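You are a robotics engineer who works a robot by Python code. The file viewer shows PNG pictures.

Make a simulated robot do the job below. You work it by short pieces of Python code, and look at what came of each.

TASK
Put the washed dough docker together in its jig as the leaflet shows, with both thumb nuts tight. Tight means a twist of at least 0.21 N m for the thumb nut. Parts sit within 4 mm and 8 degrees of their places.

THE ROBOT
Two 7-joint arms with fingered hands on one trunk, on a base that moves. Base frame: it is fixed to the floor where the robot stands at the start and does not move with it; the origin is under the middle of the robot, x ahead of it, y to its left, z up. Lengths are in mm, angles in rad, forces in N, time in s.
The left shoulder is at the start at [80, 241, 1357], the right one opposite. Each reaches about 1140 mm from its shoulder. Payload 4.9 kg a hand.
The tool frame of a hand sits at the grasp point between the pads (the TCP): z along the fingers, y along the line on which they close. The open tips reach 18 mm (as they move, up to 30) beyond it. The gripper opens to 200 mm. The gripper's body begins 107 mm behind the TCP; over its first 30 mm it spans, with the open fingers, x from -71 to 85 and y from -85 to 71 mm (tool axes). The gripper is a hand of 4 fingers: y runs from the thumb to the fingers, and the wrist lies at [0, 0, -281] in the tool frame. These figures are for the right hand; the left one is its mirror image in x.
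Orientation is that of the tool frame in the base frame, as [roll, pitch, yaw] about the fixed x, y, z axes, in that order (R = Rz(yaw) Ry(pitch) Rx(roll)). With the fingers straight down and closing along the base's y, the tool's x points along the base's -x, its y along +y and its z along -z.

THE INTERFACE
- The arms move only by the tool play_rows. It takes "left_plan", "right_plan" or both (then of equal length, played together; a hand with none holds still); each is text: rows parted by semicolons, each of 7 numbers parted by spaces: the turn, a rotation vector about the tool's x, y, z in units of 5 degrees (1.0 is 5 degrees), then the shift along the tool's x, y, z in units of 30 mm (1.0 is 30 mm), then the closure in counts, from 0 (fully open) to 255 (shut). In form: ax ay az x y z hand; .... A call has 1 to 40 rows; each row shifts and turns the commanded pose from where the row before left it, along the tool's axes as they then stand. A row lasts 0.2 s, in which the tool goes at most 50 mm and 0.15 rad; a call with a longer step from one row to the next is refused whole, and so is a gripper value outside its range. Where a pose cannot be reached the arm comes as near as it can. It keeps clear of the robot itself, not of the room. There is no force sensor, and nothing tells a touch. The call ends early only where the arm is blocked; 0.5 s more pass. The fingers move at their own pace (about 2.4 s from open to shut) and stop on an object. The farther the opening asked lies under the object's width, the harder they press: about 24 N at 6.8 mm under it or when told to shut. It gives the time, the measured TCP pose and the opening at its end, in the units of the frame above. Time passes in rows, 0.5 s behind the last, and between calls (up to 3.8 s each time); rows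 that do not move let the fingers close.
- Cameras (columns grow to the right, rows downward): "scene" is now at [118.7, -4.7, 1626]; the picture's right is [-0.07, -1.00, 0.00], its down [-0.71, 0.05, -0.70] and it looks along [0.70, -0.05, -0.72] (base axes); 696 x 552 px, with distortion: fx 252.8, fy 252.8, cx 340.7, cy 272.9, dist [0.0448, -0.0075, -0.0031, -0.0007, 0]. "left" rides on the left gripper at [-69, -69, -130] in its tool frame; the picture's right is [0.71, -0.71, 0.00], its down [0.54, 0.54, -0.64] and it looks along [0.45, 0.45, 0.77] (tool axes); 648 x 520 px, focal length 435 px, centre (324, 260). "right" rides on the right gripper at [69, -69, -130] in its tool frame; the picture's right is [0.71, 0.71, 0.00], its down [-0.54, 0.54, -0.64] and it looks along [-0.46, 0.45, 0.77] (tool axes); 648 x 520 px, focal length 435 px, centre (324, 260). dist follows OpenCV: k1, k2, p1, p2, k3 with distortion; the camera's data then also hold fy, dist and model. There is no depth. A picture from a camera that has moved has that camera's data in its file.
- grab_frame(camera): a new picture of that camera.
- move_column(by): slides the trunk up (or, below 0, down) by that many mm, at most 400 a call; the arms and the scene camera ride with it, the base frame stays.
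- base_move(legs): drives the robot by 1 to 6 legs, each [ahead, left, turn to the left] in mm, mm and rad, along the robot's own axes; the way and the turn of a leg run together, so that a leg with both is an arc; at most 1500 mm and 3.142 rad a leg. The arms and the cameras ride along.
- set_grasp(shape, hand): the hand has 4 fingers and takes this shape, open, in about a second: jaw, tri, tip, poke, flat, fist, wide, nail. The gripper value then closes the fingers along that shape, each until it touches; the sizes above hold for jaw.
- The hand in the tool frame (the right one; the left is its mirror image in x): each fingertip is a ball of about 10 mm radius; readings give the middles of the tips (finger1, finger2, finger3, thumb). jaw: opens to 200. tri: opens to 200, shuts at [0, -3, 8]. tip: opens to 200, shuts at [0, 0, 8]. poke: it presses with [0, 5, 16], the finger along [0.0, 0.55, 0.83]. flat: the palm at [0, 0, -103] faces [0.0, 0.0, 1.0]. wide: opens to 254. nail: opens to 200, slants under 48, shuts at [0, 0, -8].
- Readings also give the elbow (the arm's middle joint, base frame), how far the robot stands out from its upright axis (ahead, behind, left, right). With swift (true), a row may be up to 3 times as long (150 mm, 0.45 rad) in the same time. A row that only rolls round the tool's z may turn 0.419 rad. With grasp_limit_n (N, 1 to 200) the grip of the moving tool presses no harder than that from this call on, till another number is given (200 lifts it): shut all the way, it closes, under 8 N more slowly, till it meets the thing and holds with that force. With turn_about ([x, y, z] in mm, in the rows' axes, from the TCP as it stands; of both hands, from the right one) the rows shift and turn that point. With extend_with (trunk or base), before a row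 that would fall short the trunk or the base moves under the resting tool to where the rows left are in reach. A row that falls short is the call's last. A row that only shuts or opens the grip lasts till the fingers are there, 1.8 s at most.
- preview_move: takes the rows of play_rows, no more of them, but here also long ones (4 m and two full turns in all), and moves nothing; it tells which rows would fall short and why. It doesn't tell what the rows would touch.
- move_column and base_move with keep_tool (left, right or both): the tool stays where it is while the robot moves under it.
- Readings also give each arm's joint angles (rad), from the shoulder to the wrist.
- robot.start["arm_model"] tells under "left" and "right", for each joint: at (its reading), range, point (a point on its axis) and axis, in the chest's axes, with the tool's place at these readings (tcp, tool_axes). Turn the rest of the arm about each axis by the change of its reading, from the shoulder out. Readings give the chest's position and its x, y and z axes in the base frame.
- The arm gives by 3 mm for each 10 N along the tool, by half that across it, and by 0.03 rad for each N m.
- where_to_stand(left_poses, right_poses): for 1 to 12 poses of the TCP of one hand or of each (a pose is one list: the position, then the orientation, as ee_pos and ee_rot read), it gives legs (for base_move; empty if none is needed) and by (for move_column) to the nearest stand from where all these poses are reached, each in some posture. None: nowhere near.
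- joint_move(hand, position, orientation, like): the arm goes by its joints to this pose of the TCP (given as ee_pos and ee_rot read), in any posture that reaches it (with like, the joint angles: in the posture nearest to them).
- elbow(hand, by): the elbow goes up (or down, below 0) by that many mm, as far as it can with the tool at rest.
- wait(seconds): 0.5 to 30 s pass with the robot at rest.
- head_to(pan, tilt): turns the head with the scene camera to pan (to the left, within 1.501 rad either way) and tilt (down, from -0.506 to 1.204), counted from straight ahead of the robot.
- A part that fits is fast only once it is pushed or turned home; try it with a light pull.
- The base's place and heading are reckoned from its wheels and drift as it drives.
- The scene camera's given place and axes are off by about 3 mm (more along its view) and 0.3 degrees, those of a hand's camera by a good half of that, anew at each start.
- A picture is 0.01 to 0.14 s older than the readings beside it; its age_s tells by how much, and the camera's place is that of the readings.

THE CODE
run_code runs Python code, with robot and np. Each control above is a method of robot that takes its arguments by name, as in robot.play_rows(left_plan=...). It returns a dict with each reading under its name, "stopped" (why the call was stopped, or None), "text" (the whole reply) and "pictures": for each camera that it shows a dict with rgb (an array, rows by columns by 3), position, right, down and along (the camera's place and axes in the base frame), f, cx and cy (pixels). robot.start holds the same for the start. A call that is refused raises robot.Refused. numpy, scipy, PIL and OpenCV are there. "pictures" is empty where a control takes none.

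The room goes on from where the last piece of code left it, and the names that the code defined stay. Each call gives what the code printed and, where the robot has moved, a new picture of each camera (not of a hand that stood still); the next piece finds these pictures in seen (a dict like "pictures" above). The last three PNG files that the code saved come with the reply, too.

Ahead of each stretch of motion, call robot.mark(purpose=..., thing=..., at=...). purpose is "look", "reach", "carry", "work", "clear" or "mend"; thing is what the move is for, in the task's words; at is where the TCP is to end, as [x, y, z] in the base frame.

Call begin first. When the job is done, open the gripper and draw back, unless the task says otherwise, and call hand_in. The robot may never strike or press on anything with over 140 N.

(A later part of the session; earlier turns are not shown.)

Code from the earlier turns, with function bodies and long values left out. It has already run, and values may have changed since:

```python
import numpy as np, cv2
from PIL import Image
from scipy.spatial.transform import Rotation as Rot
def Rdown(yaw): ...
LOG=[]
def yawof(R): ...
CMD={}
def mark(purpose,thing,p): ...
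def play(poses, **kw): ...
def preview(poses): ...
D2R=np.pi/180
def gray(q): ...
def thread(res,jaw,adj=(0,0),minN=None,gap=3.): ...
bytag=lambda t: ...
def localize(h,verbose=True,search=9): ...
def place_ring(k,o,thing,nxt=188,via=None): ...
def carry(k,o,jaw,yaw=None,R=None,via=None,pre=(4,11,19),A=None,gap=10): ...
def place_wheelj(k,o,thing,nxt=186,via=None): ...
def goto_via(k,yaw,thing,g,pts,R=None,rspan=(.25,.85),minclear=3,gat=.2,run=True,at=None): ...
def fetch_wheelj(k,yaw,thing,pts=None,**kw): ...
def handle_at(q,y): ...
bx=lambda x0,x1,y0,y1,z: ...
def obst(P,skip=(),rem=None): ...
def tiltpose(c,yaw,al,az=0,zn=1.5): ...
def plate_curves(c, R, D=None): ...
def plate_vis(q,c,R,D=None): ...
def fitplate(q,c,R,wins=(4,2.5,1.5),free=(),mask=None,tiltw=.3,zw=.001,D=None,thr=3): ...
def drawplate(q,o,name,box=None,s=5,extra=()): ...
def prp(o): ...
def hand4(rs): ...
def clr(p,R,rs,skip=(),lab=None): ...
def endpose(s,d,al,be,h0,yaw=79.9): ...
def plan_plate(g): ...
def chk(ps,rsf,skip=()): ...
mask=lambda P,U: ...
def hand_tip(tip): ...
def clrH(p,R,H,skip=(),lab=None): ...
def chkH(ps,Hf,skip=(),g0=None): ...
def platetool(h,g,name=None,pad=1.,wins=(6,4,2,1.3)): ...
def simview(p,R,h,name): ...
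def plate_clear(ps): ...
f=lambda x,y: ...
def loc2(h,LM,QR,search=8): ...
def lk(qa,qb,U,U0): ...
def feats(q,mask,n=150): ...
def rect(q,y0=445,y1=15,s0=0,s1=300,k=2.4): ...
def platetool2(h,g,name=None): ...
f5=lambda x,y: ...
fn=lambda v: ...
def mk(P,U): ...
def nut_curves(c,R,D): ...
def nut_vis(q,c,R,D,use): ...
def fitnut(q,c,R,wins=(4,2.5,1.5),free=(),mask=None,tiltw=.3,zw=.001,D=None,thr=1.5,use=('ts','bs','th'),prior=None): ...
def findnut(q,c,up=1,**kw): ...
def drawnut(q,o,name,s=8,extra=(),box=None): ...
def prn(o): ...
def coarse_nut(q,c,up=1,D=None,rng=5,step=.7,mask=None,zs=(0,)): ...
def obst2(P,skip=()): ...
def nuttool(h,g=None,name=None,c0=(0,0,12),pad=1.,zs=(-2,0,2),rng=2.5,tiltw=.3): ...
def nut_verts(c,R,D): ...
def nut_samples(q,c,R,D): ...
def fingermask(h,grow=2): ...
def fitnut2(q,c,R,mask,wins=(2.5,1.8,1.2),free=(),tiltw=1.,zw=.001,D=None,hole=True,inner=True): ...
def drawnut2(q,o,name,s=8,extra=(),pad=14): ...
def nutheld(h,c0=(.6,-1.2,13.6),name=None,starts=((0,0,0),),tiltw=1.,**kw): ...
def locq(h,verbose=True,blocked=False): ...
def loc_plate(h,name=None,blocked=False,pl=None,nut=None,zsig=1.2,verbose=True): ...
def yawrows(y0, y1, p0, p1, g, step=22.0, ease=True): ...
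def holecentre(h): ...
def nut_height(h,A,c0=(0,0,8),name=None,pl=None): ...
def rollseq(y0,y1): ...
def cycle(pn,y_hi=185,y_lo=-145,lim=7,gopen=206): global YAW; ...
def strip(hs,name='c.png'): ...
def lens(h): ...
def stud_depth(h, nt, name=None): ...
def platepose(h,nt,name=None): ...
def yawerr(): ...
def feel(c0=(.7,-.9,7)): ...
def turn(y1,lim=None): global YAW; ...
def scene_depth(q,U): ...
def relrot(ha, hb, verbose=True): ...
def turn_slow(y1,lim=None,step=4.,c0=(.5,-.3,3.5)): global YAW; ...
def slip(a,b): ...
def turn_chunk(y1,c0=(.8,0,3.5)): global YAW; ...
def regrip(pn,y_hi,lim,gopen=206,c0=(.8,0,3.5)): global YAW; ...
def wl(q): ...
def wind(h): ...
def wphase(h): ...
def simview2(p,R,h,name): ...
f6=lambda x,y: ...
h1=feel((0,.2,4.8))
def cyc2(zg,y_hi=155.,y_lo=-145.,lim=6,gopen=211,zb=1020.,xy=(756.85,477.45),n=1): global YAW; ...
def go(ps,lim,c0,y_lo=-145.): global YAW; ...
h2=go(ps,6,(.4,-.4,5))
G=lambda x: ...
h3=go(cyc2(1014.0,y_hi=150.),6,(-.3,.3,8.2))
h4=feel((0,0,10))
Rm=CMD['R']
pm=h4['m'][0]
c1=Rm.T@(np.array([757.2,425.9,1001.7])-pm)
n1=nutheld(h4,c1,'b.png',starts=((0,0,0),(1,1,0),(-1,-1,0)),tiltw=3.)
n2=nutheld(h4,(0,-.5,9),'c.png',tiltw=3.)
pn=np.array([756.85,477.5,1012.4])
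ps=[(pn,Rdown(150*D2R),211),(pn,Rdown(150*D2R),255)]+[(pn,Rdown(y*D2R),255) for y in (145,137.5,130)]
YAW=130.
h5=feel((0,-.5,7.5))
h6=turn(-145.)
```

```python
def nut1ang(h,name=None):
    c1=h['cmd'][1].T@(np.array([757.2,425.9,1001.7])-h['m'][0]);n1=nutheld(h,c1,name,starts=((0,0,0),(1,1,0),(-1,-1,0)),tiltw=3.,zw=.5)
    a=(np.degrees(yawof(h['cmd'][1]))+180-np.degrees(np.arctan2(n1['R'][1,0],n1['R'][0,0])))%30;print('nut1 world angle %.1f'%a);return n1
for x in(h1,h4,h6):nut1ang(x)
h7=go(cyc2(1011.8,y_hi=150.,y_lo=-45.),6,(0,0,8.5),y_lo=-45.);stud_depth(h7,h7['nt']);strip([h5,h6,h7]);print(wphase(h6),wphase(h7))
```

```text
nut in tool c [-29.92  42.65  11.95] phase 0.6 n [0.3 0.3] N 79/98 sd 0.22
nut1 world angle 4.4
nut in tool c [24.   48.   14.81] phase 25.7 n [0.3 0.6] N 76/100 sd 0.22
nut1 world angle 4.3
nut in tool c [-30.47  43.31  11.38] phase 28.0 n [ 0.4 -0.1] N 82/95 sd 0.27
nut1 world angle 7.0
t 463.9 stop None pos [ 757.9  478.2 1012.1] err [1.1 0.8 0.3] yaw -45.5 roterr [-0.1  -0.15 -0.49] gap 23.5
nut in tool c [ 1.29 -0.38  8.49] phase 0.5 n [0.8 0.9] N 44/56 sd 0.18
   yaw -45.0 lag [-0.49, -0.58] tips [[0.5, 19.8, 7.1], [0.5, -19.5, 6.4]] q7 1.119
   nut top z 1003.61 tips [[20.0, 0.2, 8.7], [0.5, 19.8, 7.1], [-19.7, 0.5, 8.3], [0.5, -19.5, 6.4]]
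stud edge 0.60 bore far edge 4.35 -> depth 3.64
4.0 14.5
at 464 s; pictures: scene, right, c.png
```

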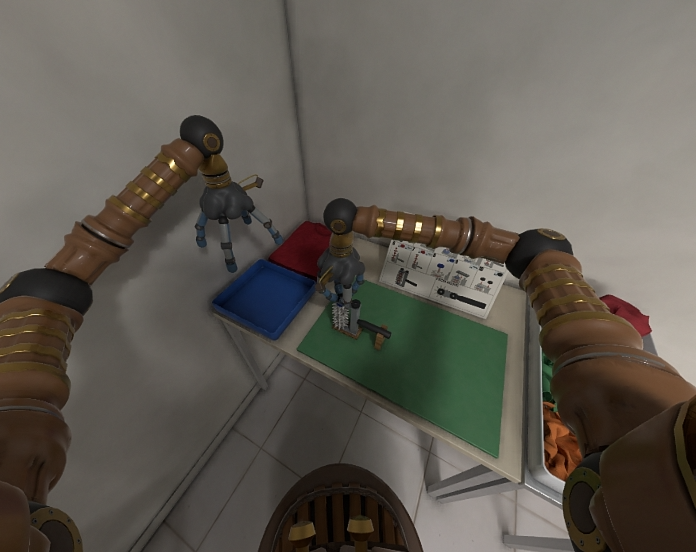

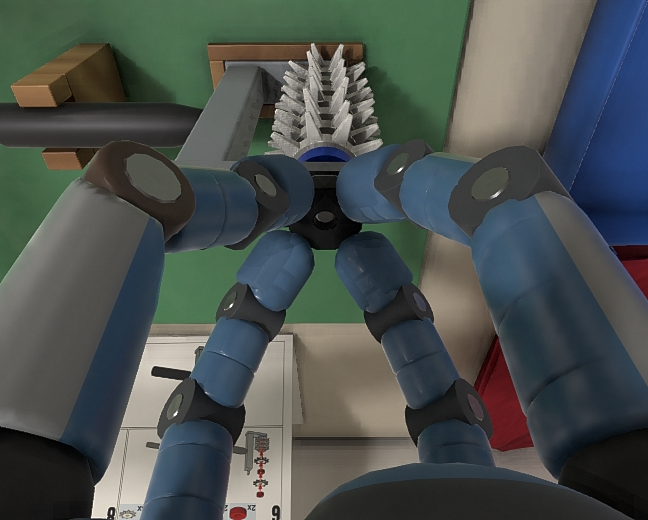

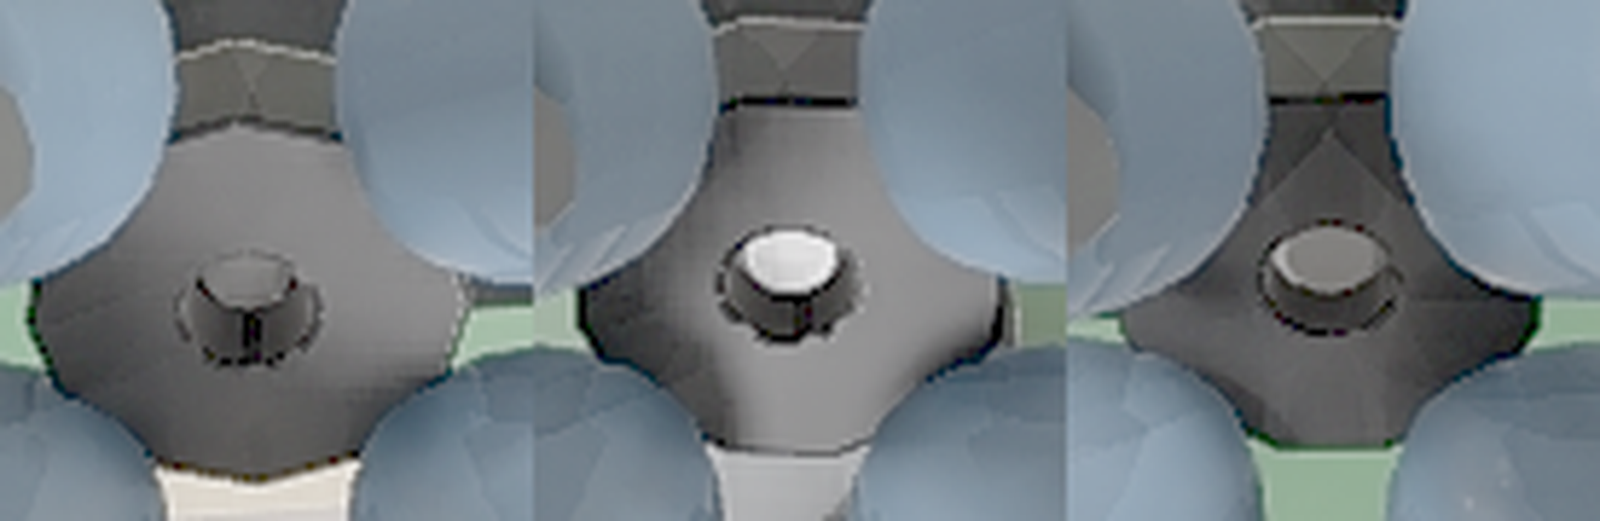

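```python
A_=[np.clip(255*(x['rgb'][265:350,298:383]/255.)**(1/2.0),0,255).astype(np.uint8) for x in (h1,h2,h3,h6)]
A_=np.concatenate([np.concatenate(A_[:2],1),np.concatenate(A_[2:],1)],0)
Image.fromarray(A_).resize((1360,1360),Image.LANCZOS).save('a.png')
for x,nm in((h2,'b.png'),(h3,None),(h6,'c.png')):nut1ang(x,nm)
```

```text
nut in tool c [-32.18  44.26  11.6 ] phase 0.6 n [ 0.8 -0.3] N 81/100 sd 0.25
nut1 world angle 4.4
nut in tool c [-31.14  43.57  15.8 ] phase 0.9 n [-0.1 -0.3] N 70/82 sd 0.26
nut1 world angle 4.1
nut in tool c [-30.47  43.31  11.38] phase 28.0 n [ 0.4 -0.1] N 82/95 sd 0.27
nut1 world angle 7.0
at 464 s; pictures: a.png, b.png, c.png
```

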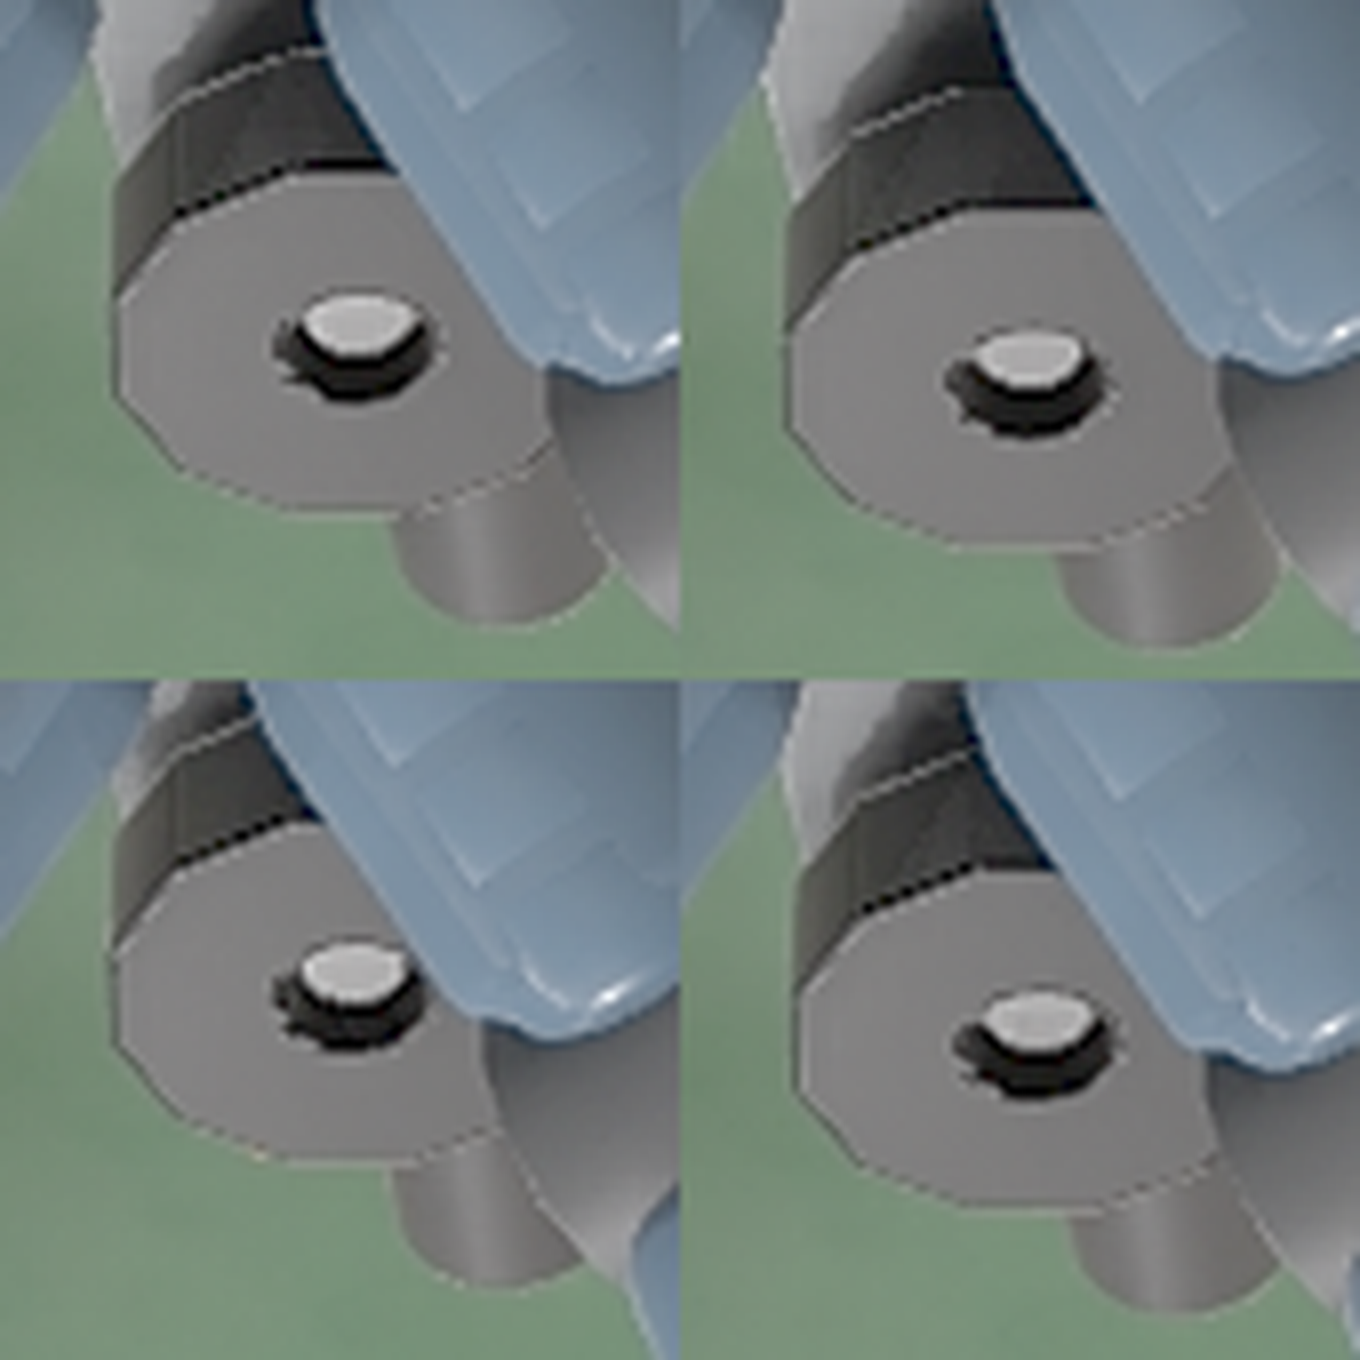

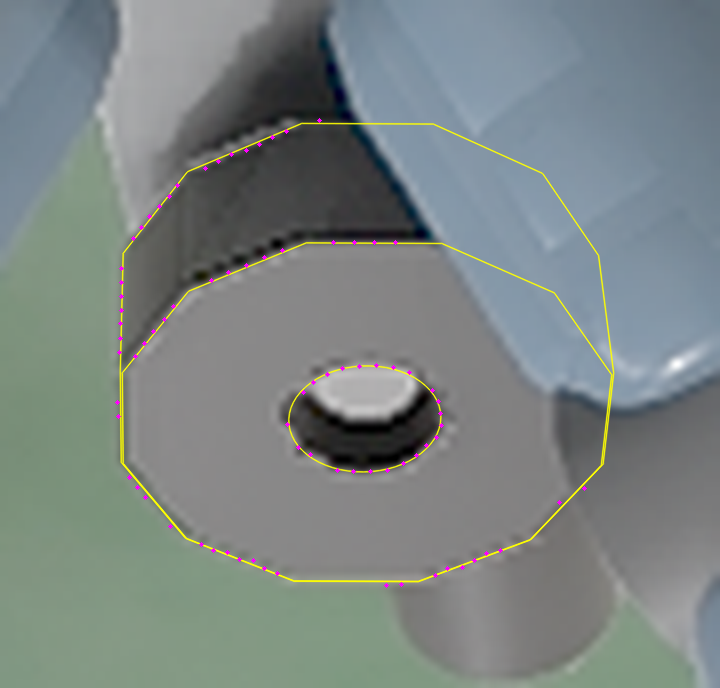

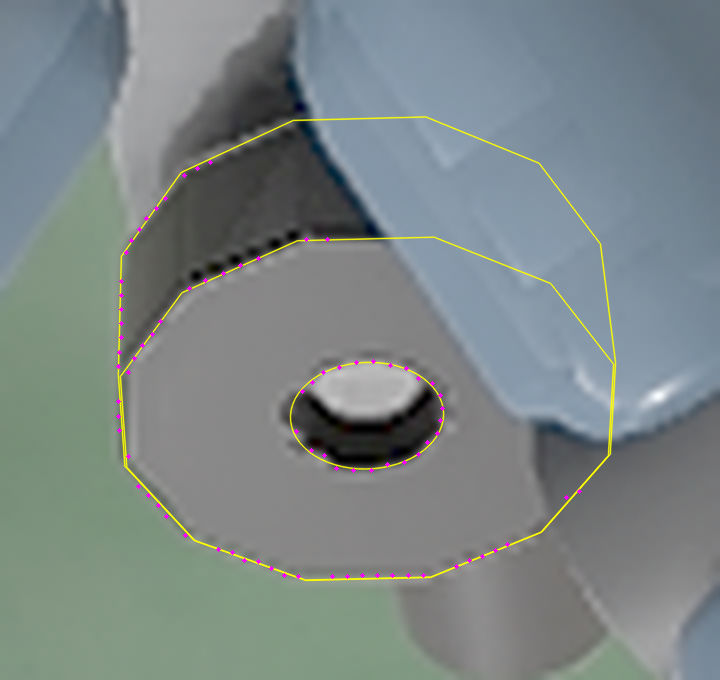

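```python
for zr in (1007.0,1008.0,1009.):
  for r_ in (22,25,26,27.3):
    print(zr,r_,[(y,clr([757.1,478.2,zr],Rdown(y*D2R),(r_,)*4,skip=('axle','endplate'))[0]) for y in (-20,-25,-28,-30,-35,-45,-55,-60,-62,-65,-70)])
for l in LOG[-45:]:
    r=l['r'];print(r['time'],l['p'].round(1),(l['m']-l['p']).round(1),'yaw %.0f'%np.degrees(yawof(l['R'])),np.degrees(Rot.from_matrix(l['Rm']@l['R'].T).as_rotvec()).round(2),r['right_shape'],r['right_finger_gap'])
```

```text
1007.0 22 [(-20, 0.0), (-25, 1.9), (-28, 3.2), (-30, 4.1), (-35, 6.5), (-45, 11.1), (-55, 6.4), (-60, 4.0), (-62, 3.1), (-65, 1.8), (-70, -0.0)]
1007.0 25 [(-20, -1.2), (-25, 0.8), (-28, 2.2), (-30, 3.2), (-35, 5.8), (-45, 11.1), (-55, 5.7), (-60, 3.1), (-62, 2.1), (-65, 0.7), (-70, -1.2)]
1007.0 26 [(-20, -1.5), (-25, 0.5), (-28, 2.0), (-30, 3.0), (-35, 5.6), (-45, 11.0), (-55, 5.5), (-60, 2.9), (-62, 1.9), (-65, 0.4), (-70, -1.6)]
1007.0 27.3 [(-20, -2.2), (-25, 0.1), (-28, 1.5), (-30, 2.6), (-35, 5.3), (-45, 10.9), (-55, 5.2), (-60, 2.5), (-62, 1.4), (-65, -0.0), (-70, -2.3)]
1008.0 22 [(-20, 0.7), (-25, 2.5), (-28, 3.7), (-30, 4.6), (-35, 6.9), (-45, 11.8), (-55, 6.8), (-60, 4.5), (-62, 3.6), (-65, 2.4), (-70, 0.6)]
1008.0 25 [(-20, -0.5), (-25, 1.5), (-28, 2.8), (-30, 3.7), (-35, 6.2), (-45, 11.3), (-55, 6.1), (-60, 3.6), (-62, 2.7), (-65, 1.4), (-70, -0.6)]
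1008.0 26 [(-20, -1.0), (-25, 1.0), (-28, 2.4), (-30, 3.4), (-35, 5.9), (-45, 11.2), (-55, 5.8), (-60, 3.2), (-62, 2.3), (-65, 0.9), (-70, -1.1)]
1008.0 27.3 [(-20, -1.7), (-25, 0.5), (-28, 1.9), (-30, 2.9), (-35, 5.6), (-45, 11.1), (-55, 5.4), (-60, 2.8), (-62, 1.8), (-65, 0.4), (-70, -1.8)]
1009.0 22 [(-20, 1.4), (-25, 3.1), (-28, 4.2), (-30, 5.1), (-35, 7.4), (-45, 12.0), (-55, 7.3), (-60, 5.0), (-62, 4.2), (-65, 3.0), (-70, 1.3)]
1009.0 25 [(-20, 0.0), (-25, 1.9), (-28, 3.2), (-30, 4.1), (-35, 6.5), (-45, 11.6), (-55, 6.4), (-60, 4.0), (-62, 3.1), (-65, 1.8), (-70, -0.1)]
1009.0 26 [(-20, -0.5), (-25, 1.5), (-28, 2.8), (-30, 3.7), (-35, 6.2), (-45, 11.5), (-55, 6.1), (-60, 3.6), (-62, 2.7), (-65, 1.4), (-70, -0.6)]
1009.0 27.3 [(-20, -1.1), (-25, 0.9), (-28, 2.3), (-30, 3.3), (-35, 5.9), (-45, 11.4), (-55, 5.8), (-60, 3.2), (-62, 2.2), (-65, 0.8), (-70, -1.2)]
317.1 [942.1 289.1 863. ] [-0.6 -1.5  0.2] yaw 98 [-0.17  0.01 -0.2 ] tip 15.2
318.1 [942.1 289.1 882. ] [ 0.1 -0.9 -0.5] yaw 98 [-0.17  0.01 -0.2 ] tip 15.0
321.5 [ 753.9  426.2 1033.3] [-0.  -0.2 -2. ] yaw 92 [-0.29 -0.04 -0.32] tip 15.0
323.5 [ 753.9  427.3 1024.1] [ 0.1 -1.2 -1.1] yaw 92 [-0.29 -0.04 -0.32] tip 14.9
326.9 [ 755.9  425.8 1013.8] [ 1.2 -0.5 -1.4] yaw -175 [-0.25 -0.14  0.19] tip 39.3
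328.4 [ 755.9  425.8 1013.8] [ 1.1 -0.1 -1.7] yaw -175 [-0.26 -0.02 -0.04] tip 23.8
332.3 [ 755.9  425.8 1013.8] [ 0.3  0.4 -1.3] yaw -145 [-0.06 -0.18 -0.02] tip 23.7
342.1 [ 756.9  426.5 1013.8] [ 1.4  0.3 -1.3] yaw -145 [-0.11 -0.01 -0.19] tip 27.0
352.1 [ 756.9  426.5 1013.6] [ 1.2 -0.3 -1.3] yaw -145 [ 0.18  0.2  -0.25] tip 23.1
361.8 [ 756.9  426.5 1012.5] [-0.2  0.4 -0.7] yaw -145 [-0.02  0.19 -0.36] tip 25.0
368.3 [ 756.9  426.5 1012. ] [ 0.8 -0.6 -1.2] yaw -175 [-0.44  0.08 -0.61] tip 25.5
369.8 [ 756.9  426.5 1012. ] [ 0.4 -0.1  0.5] yaw 125 [-0.53 -0.05 -0.32] tip 24.4
371.3 [ 756.9  426.5 1012. ] [ 0.8  0.2 -1.6] yaw 125 [-0.43  0.02 -0.03] tip 38.2
373.4 [ 756.9  426.5 1008.2] [ 0.8  0.2 -2.4] yaw 125 [-0.43  0.02  0.09] tip 23.7
374.9 [ 756.9  426.5 1008.2] [ 0.7  0.1 -2.2] yaw 109 [-0.23  0.14  0.22] tip 23.7
376.3 [ 756.9  426.5 1008.2] [ 0.2  0.7 -2.2] yaw 79 [ 0.05  0.26 -0.27] tip 23.2
377.7 [ 756.9  426.5 1008.2] [ 0.5  0.2 -2. ] yaw 49 [-0.07  0.01 -0.06] tip 22.5
383.0 [ 756.9  426.5 1008.2] [ 0.2  0.3 -1.8] yaw 4 [-0.32 -0.02 -0.28] tip 22.4
384.4 [ 756.9  426.5 1008.2] [-0.4 -0.6 -1.3] yaw -41 [ 0.04 -0.18 -0.02] tip 22.4
385.9 [ 756.9  426.5 1008.2] [-0.4 -0.1 -1.4] yaw -86 [-0.19  0.19 -0.23] tip 22.4
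387.2 [ 756.9  426.5 1008.2] [ 0.3  0.4 -1.4] yaw -131 [-0.11  0.05 -0.09] tip 22.4
393.5 [ 756.9  426.5 1008.8] [ 0.4 -0.2 -2. ] yaw -175 [-0.27  0.09 -0.33] tip 26.1
395.7 [ 756.9  426.5 1008.8] [ 0.8  0.1 -1.8] yaw 135 [-0.27  0.19  0.17] tip 25.7
397.2 [ 756.9  426.5 1008.8] [ 0.3 -0.2 -0.8] yaw 115 [-0.17 -0.04  0.06] tip 25.5
398.5 [ 756.9  426.5 1008.8] [ 1.1 -3.1  1. ] yaw 90 [-0.23 -0.15 -0.21] tip 25.8
400.0 [ 756.9  426.5 1008.8] [ 0.2 -0.7 -0.3] yaw 90 [-0.11  0.09 -0.32] tip 42.6
402.4 [ 756.9  426.5 1008.2] [ 1.5 -0.1 -1.1] yaw 141 [-0.07  0.06  0.24] jaw 135.3
406.8 [ 756.9  426.5 1008.2] [ 1.1  0.2 -1.6] yaw 141 [-0.16  0.13  0.13] jaw 27.6
407.9 [ 756.9  426.5 1008.2] [ 0.5 -1.1 -1.4] yaw 129 [-0.11 -0.13  0.21] jaw 27.3
409.6 [ 756.9  426.5 1008.2] [ 0.9 -0.1 -1.6] yaw 117 [-0.16 -0.31  0.64] jaw 27.5
410.5 [ 756.9  426.5 1008.2] [-0.3 -0.4  4.1] yaw 111 [-0.07  0.01  0.57] jaw 26.5
411.7 [ 756.9  426.5 1008.2] [ 0.   0.3 -0.9] yaw 111 [-0.23 -0.05 -0.18] jaw 43.0
414.2 [820.7 271.1 880. ] [-0.4 -1.1 -2.2] yaw 97 [-0.06  0.03  0.01] jaw 38.3
416.4 [821.9 271.  856.4] [-0.7 -1.3 -0.3] yaw 97 [-0.    0.03 -0.33] jaw 25.7
417.4 [821.9 271.  875.4] [-0.7 -0.5 -1.5] yaw 97 [-0.    0.03 -0.33] jaw 25.7
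420.5 [ 756.8  478.6 1047. ] [-0.2  0.6 -1.8] yaw 135 [-0.27  0.19 -0.12] jaw 25.7
421.8 [ 756.9  477.3 1023.1] [ 0.1  0.9 -1.4] yaw 135 [-0.27  0.19 -0.23] jaw 25.7
423.1 [ 756.9  477.4 1015.6] [ 0.7  1.6 -1.4] yaw 135 [-0.27  0.19 -0.23] jaw 25.3
426.9 [ 756.8  477.4 1014.4] [ 0.2 -0.6 -1.6] yaw -145 [-0.09 -0.13 -0.02] jaw 25.4
436.2 [ 756.8  477.4 1014. ] [ 1.1  0.2 -3.9] yaw -145 [ 0.13 -0.12  0.1 ] jaw 22.8
445.8 [ 756.8  477.4 1014. ] [0.2 0.  1.6] yaw -145 [-0.25  0.1  -0.36] jaw 22.2
450.4 [ 756.8  477.4 1014. ] [ 1.5  0.9 -1.7] yaw 150 [-0.36  0.14  0.3 ] jaw 33.7
452.1 [ 756.8  477.5 1012.4] [ 2.4 -0.2 -1.2] yaw 130 [-0.35 -0.03  0.13] jaw 24.3
455.5 [ 756.8  477.5 1012.4] [ 1.2  0.7 -0.2] yaw -145 [-0.1   0.21 -0.42] jaw 24.0
463.9 [ 756.8  477.4 1011.8] [1.1 0.8 0.3] yaw -45 [-0.1  -0.15 -0.49] jaw 23.5
at 464 s; pictures: none, as the robot has not moved
```

```python
def short(lim,zg=1008.6,y_hi=-25.,y_lo=-65.,gopen=214,step=5.,xy=(756.9,477.6)):
    global YAW
    p=CMD['p'].copy();pn=np.r_[xy,zg];ps=[(p,CMD['R'],gopen)]
    n=max(2,int(np.ceil(abs(y_hi-YAW)/8.2)))
    ps+=[(p+(pn-p)*t,Rdown((YAW+(y_hi-YAW)*t)*D2R),gopen) for t in np.linspace(0,1,n+1)[1:]]+[(pn,Rdown(y_hi*D2R),255)]
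    n=int(np.ceil(abs(y_lo-y_hi)/step));ps+=[(pn,Rdown(y*D2R),255) for y in np.linspace(y_hi,y_lo,n+1)[1:]]
    txt=preview(ps).split('\n')[0]
    if not txt.startswith('every'):print(txt);return None
    play(ps,grasp_limit_n=lim);YAW=y_lo;h=feel((0,0,5.));print('   wphase',wphase(h),'wind',wind(h),'tips',h['tips'].tolist());stud_depth(h,h['nt']);return h
mark('work','second thumb nut',[756.9,477.6,1008.6])
h8=short(12);strip([h7,h8])
```

```text
t 468.1 stop None pos [ 755.8  477.6 1006.4] err [-1.1 -0.  -2.2] yaw -65.0 roterr [-0.11  0.11 -0.03] gap 24.0
nut in tool c [ 1.29 -0.69  2.94] phase 13.0 n [-1.6 -0.9] N 51/61 sd 0.25
   yaw -65.0 lag [-0.03, 0.04] tips [[-0.3, 21.0, 7.9], [0.0, -21.2, 8.4]] q7 1.452
   wphase 12.0 wind [-0.4 -0.3 -0.3 -0. ] tips [[20.9, 0.4, 8.1], [-0.3, 21.0, 7.9], [-20.4, -0.3, 6.6], [0.0, -21.2, 8.4]]
stud edge 0.55 bore far edge 4.30 -> depth 3.57
at 468 s; pictures: scene, right, c.png
```

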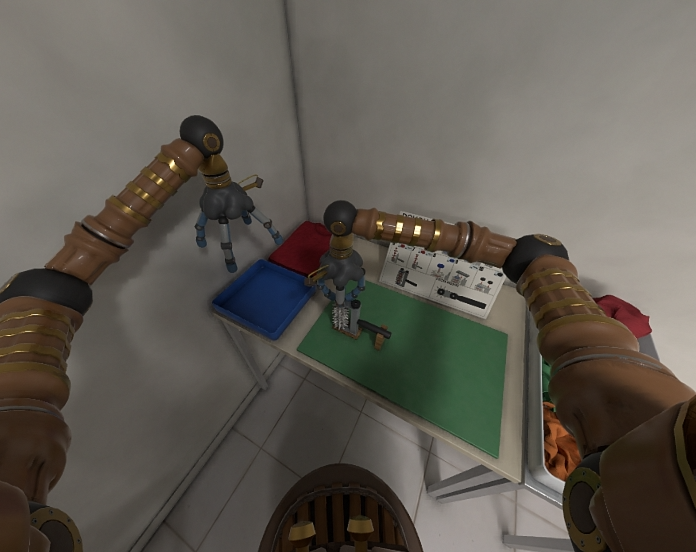

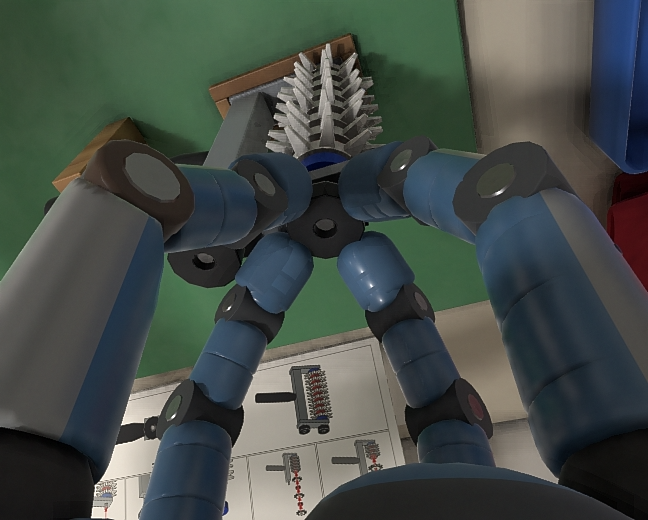

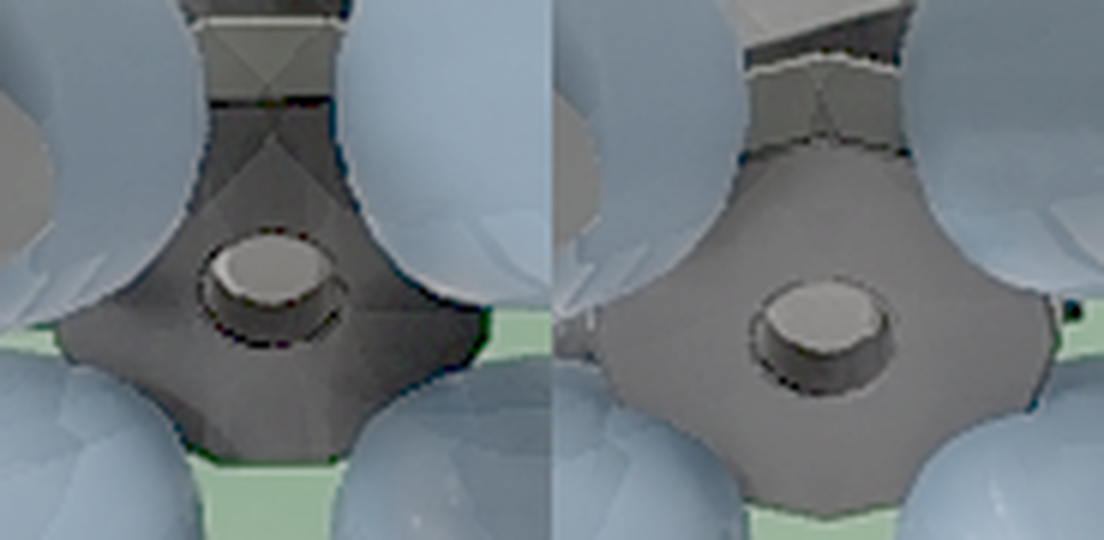

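```python
h9=short(14);strip([h8,h9]);relrot(h8,h9)
```

```text
t 473.2 stop None pos [ 758.1  478.1 1007.5] err [ 1.2  0.5 -1.1] yaw -65.0 roterr [-0.09 -0.21 -0.03] gap 24.0
nut in tool c [-0.89  1.51  7.74] phase 23.6 n [ 0.7 -1.2] N 49/58 sd 0.24
   yaw -65.0 lag [-0.03, -0.13] tips [[-0.1, 20.8, 8.9], [0.6, -20.9, 6.9]] q7 1.457
   wphase 1.4 wind [ 0.5 -0.1 -0.3 -0.6] tips [[20.6, -0.5, 8.0], [-0.1, 20.8, 8.9], [-20.4, -0.3, 6.6], [0.6, -20.9, 6.9]]
stud edge 0.85 bore far edge 4.40 -> depth 3.16
   rel rot [ 0.28 -0.28 -0.53] TCP shift [-0.06  0.02  0.46] n 91 med 0.13
at 473 s; pictures: scene, c.png
```

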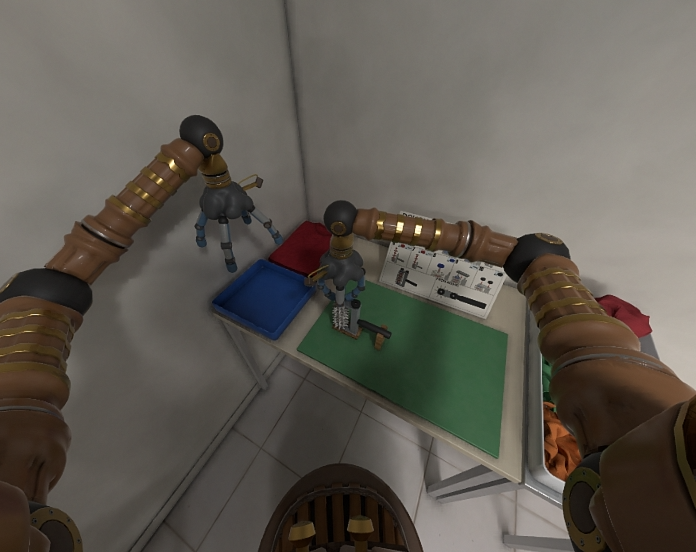

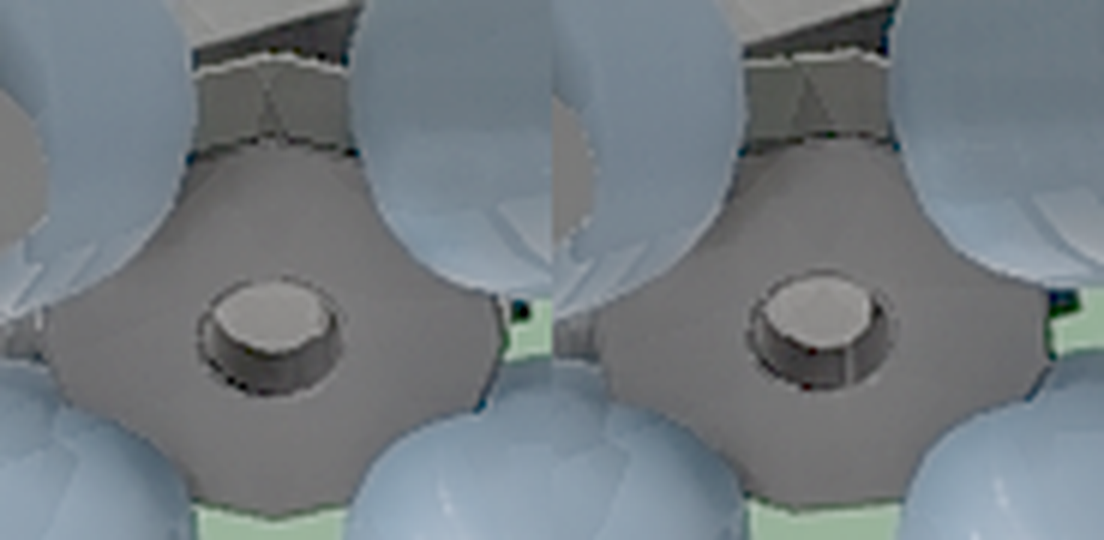

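```python
h10=short(16);strip([h8,h9,h10]);relrot(h9,h10);relrot(h8,h10)
```

```text
t 478.1 stop None pos [ 758.   478.6 1007. ] err [ 1.1  1.  -1.6] yaw -65.0 roterr [-0.29  0.22  0.03] gap 24.3
nut in tool c [ 1.45 -0.77  2.91] phase 4.7 n [-0.8  0.2] N 47/54 sd 0.20
   yaw -65.0 lag [0.03, 0.06] tips [[0.1, 21.6, 7.6], [0.5, -20.1, 7.2]] q7 1.445
   wphase 20.3 wind [-0.8  0.1 -0.3 -0.5] tips [[22.4, 0.8, 7.4], [0.1, 21.6, 7.6], [-20.4, -0.3, 6.6], [0.5, -20.1, 7.2]]
stud edge 0.75 bore far edge 4.35 -> depth 3.30
   rel rot [-0.11  0.39  0.21] TCP shift [-0.06 -0.1  -0.55] n 101 med 0.17
   rel rot [ 0.16  0.1  -0.32] TCP shift [-0.33 -0.18 -0.07] n 96 med 0.12
at 478 s; pictures: scene, c.png
```

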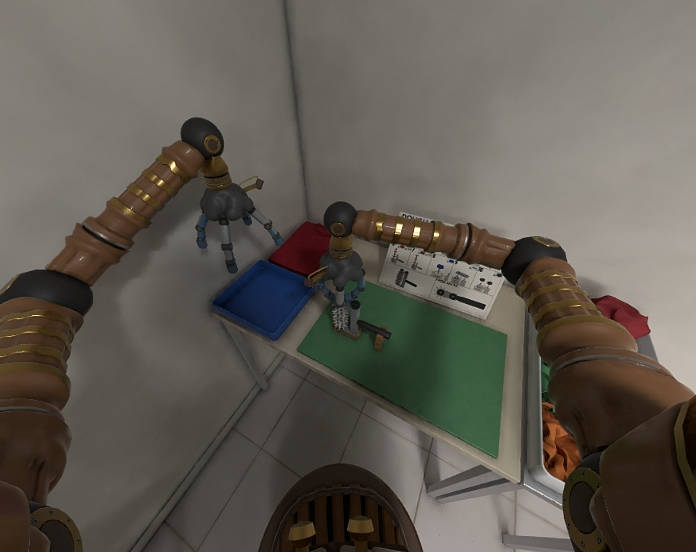

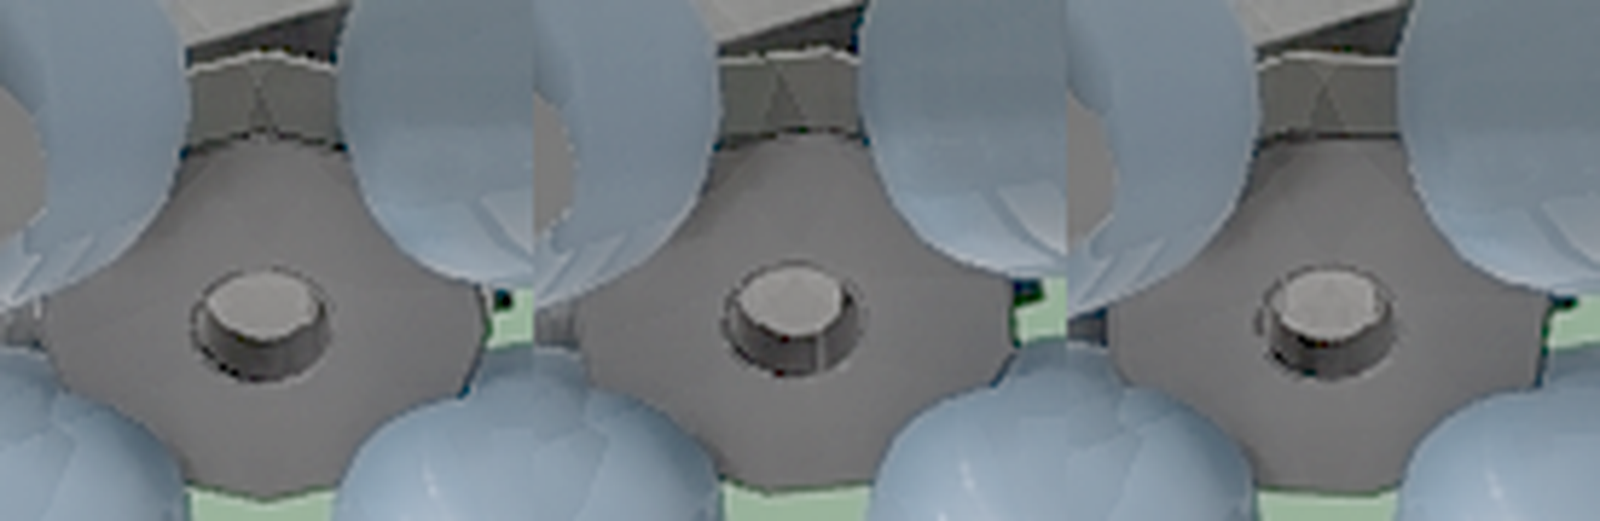

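```python
h11=short(16);strip([h9,h10,h11]);relrot(h10,h11);relrot(h8,h11)
```

```text
t 486.7 stop None pos [ 757.7  477.8 1006.6] err [ 0.8  0.2 -2. ] yaw -64.9 roterr [-0.35  0.07  0.14] gap 25.4
nut in tool c [-0.29  0.46  6.31] phase 13.4 n [ 0.8 -1.2] N 51/62 sd 0.23
   yaw -65.0 lag [0.14, 0.09] tips [[-0.2, 21.4, 6.9], [0.3, -21.6, 8.3]] q7 1.452
   wphase 11.6 wind [ 0.5 -0.2  0.9 -0.3] tips [[21.2, -0.5, 8.6], [-0.2, 21.4, 6.9], [-21.3, 0.9, 7.8], [0.3, -21.6, 8.3]]
stud edge 1.00 bore far edge 4.40 -> depth 2.96
   rel rot [ 0.01 -0.08  0.01] TCP shift [ 0.57 -0.06 -0.48] n 94 med 0.22
   rel rot [ 0.15  0.05 -0.24] TCP shift [ 0.07 -0.42 -0.25] n 78 med 0.15
at 487 s; pictures: scene, c.png
```

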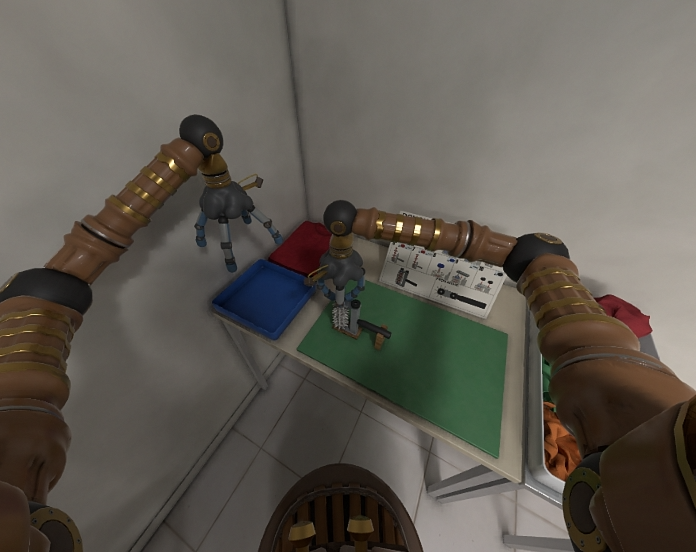

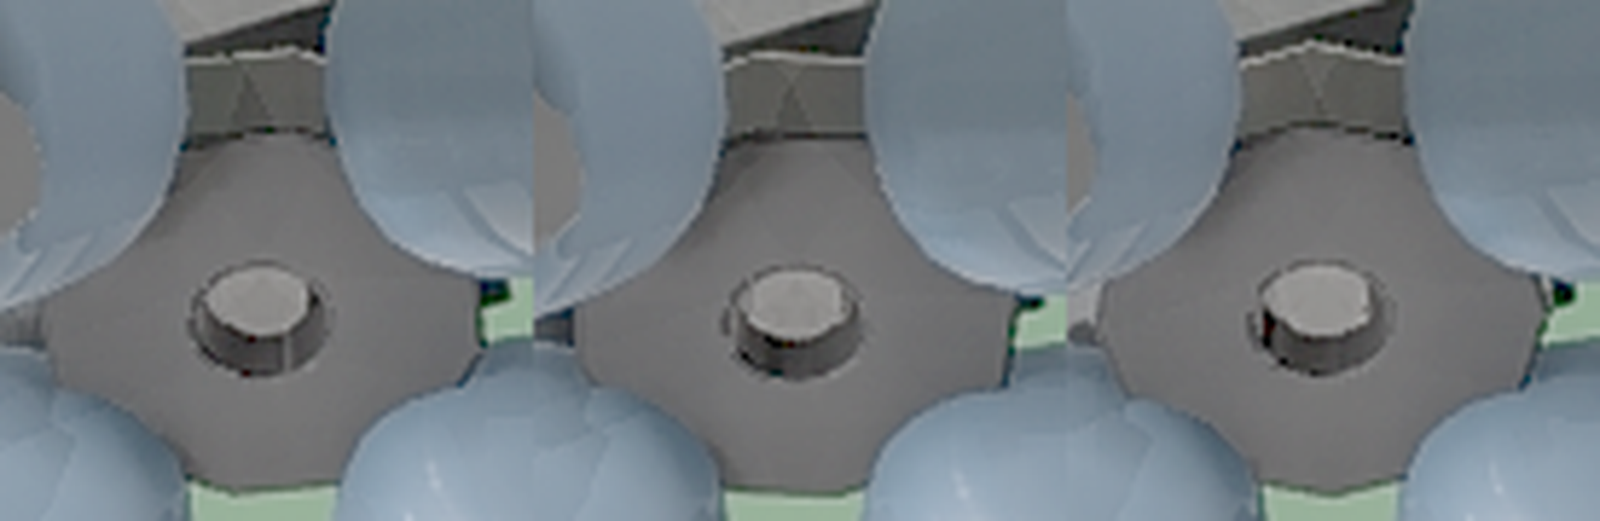

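```python
h12=short(18,zg=1008.2,step=4.);strip([h10,h11,h12]);relrot(h11,h12);relrot(h8,h12)
```

```text
t 491.7 stop None pos [ 759.   478.2 1005.1] err [ 2.1  0.6 -3.1] yaw -64.7 roterr [-0.37 -0.01  0.26] gap 27.5
nut in tool c [-0.67  0.58  6.5 ] phase 22.6 n [ 0.7 -1.1] N 49/59 sd 0.24
   yaw -65.0 lag [0.26, 0.3] tips [[1.6, 21.3, 8.1], [0.5, -22.3, 7.1]] q7 1.445
   wphase 2.4 wind [ 0.1  1.6  0.1 -0.5] tips [[21.6, -0.1, 7.2], [1.6, 21.3, 8.1], [-22.0, 0.1, 7.1], [0.5, -22.3, 7.1]]
stud edge 1.10 bore far edge 4.40 -> depth 2.81
   rel rot [-0.14 -0.08  0.65] TCP shift [ 1.13  0.94 -0.16] n 84 med 0.14
   rel rot [ 0.06 -0.07  0.34] TCP shift [ 1.81  0.39 -0.74] n 94 med 0.16
at 492 s; pictures: scene, c.png
```

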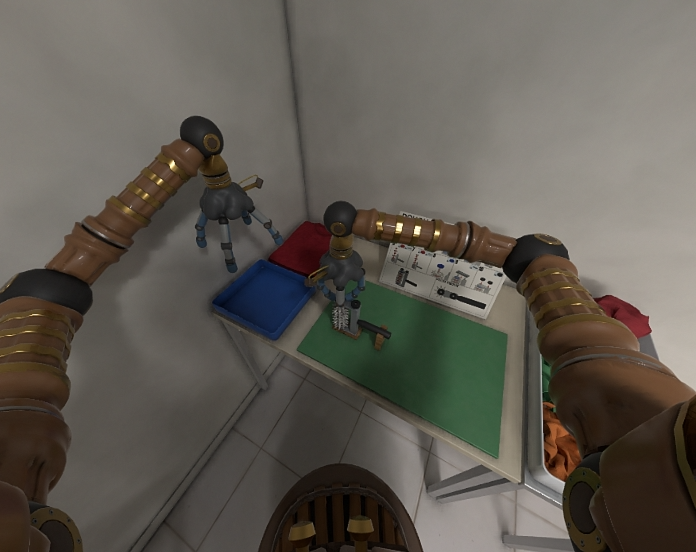

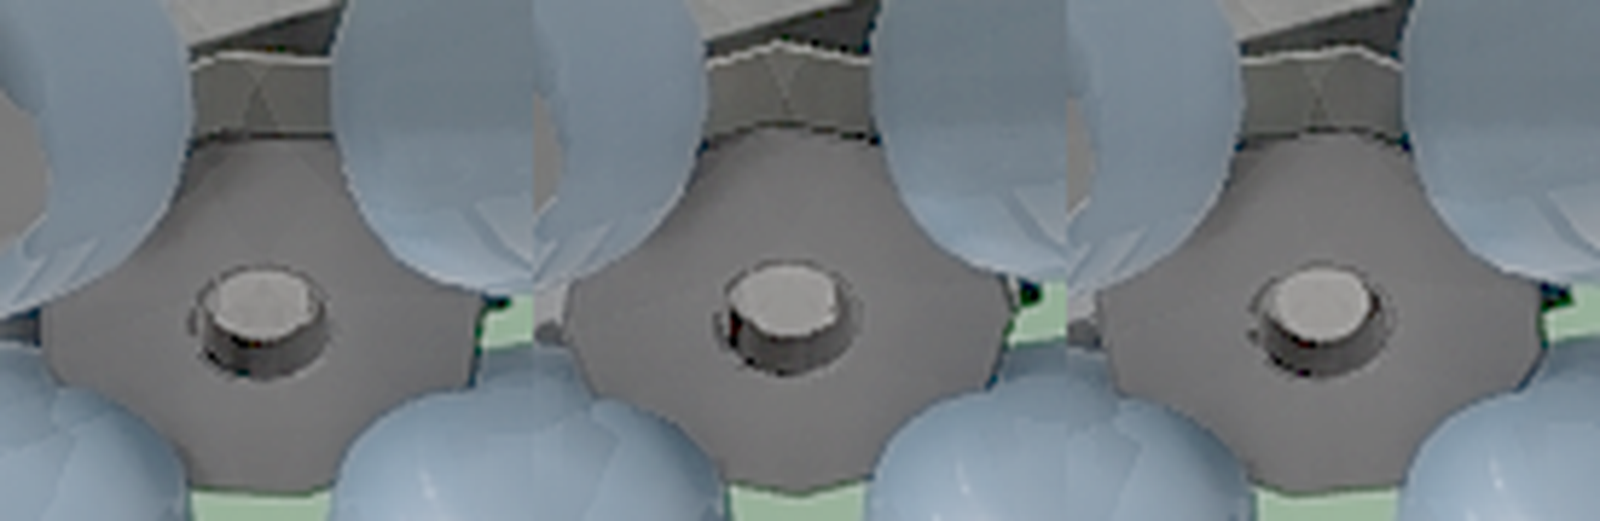

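```python
h13=short(19,zg=1008.2,y_hi=-25.,y_lo=-45.,step=3.4,xy=(757.3,477.7));strip([h11,h12,h13])
Image.fromarray(G(h13)).resize((1296,1040),Image.LANCZOS).save('a.png')
```

```text
t 495.8 stop None pos [ 759.1  478.8 1005.2] err [ 1.8  1.1 -3. ] yaw -44.7 roterr [-0.19  0.1   0.25] gap 30.4
nut in tool c [ 1.84 -1.88  1.07] phase 18.9 n [0.5 2.4] N 48/57 sd 0.27
   yaw -45.0 lag [0.25, 0.35] tips [[2.5, 20.3, 5.8], [0.0, -22.4, 5.7]] q7 1.098
   wphase 26.1 wind [ 3.3  2.5  1.6 -0. ] tips [[20.9, -3.3, 6.3], [2.5, 20.3, 5.8], [-21.2, 1.6, 5.9], [0.0, -22.4, 5.7]]
stud edge 0.85 bore far edge 4.10 -> depth 3.15
at 496 s; pictures: scene, right, c.png, a.png
```

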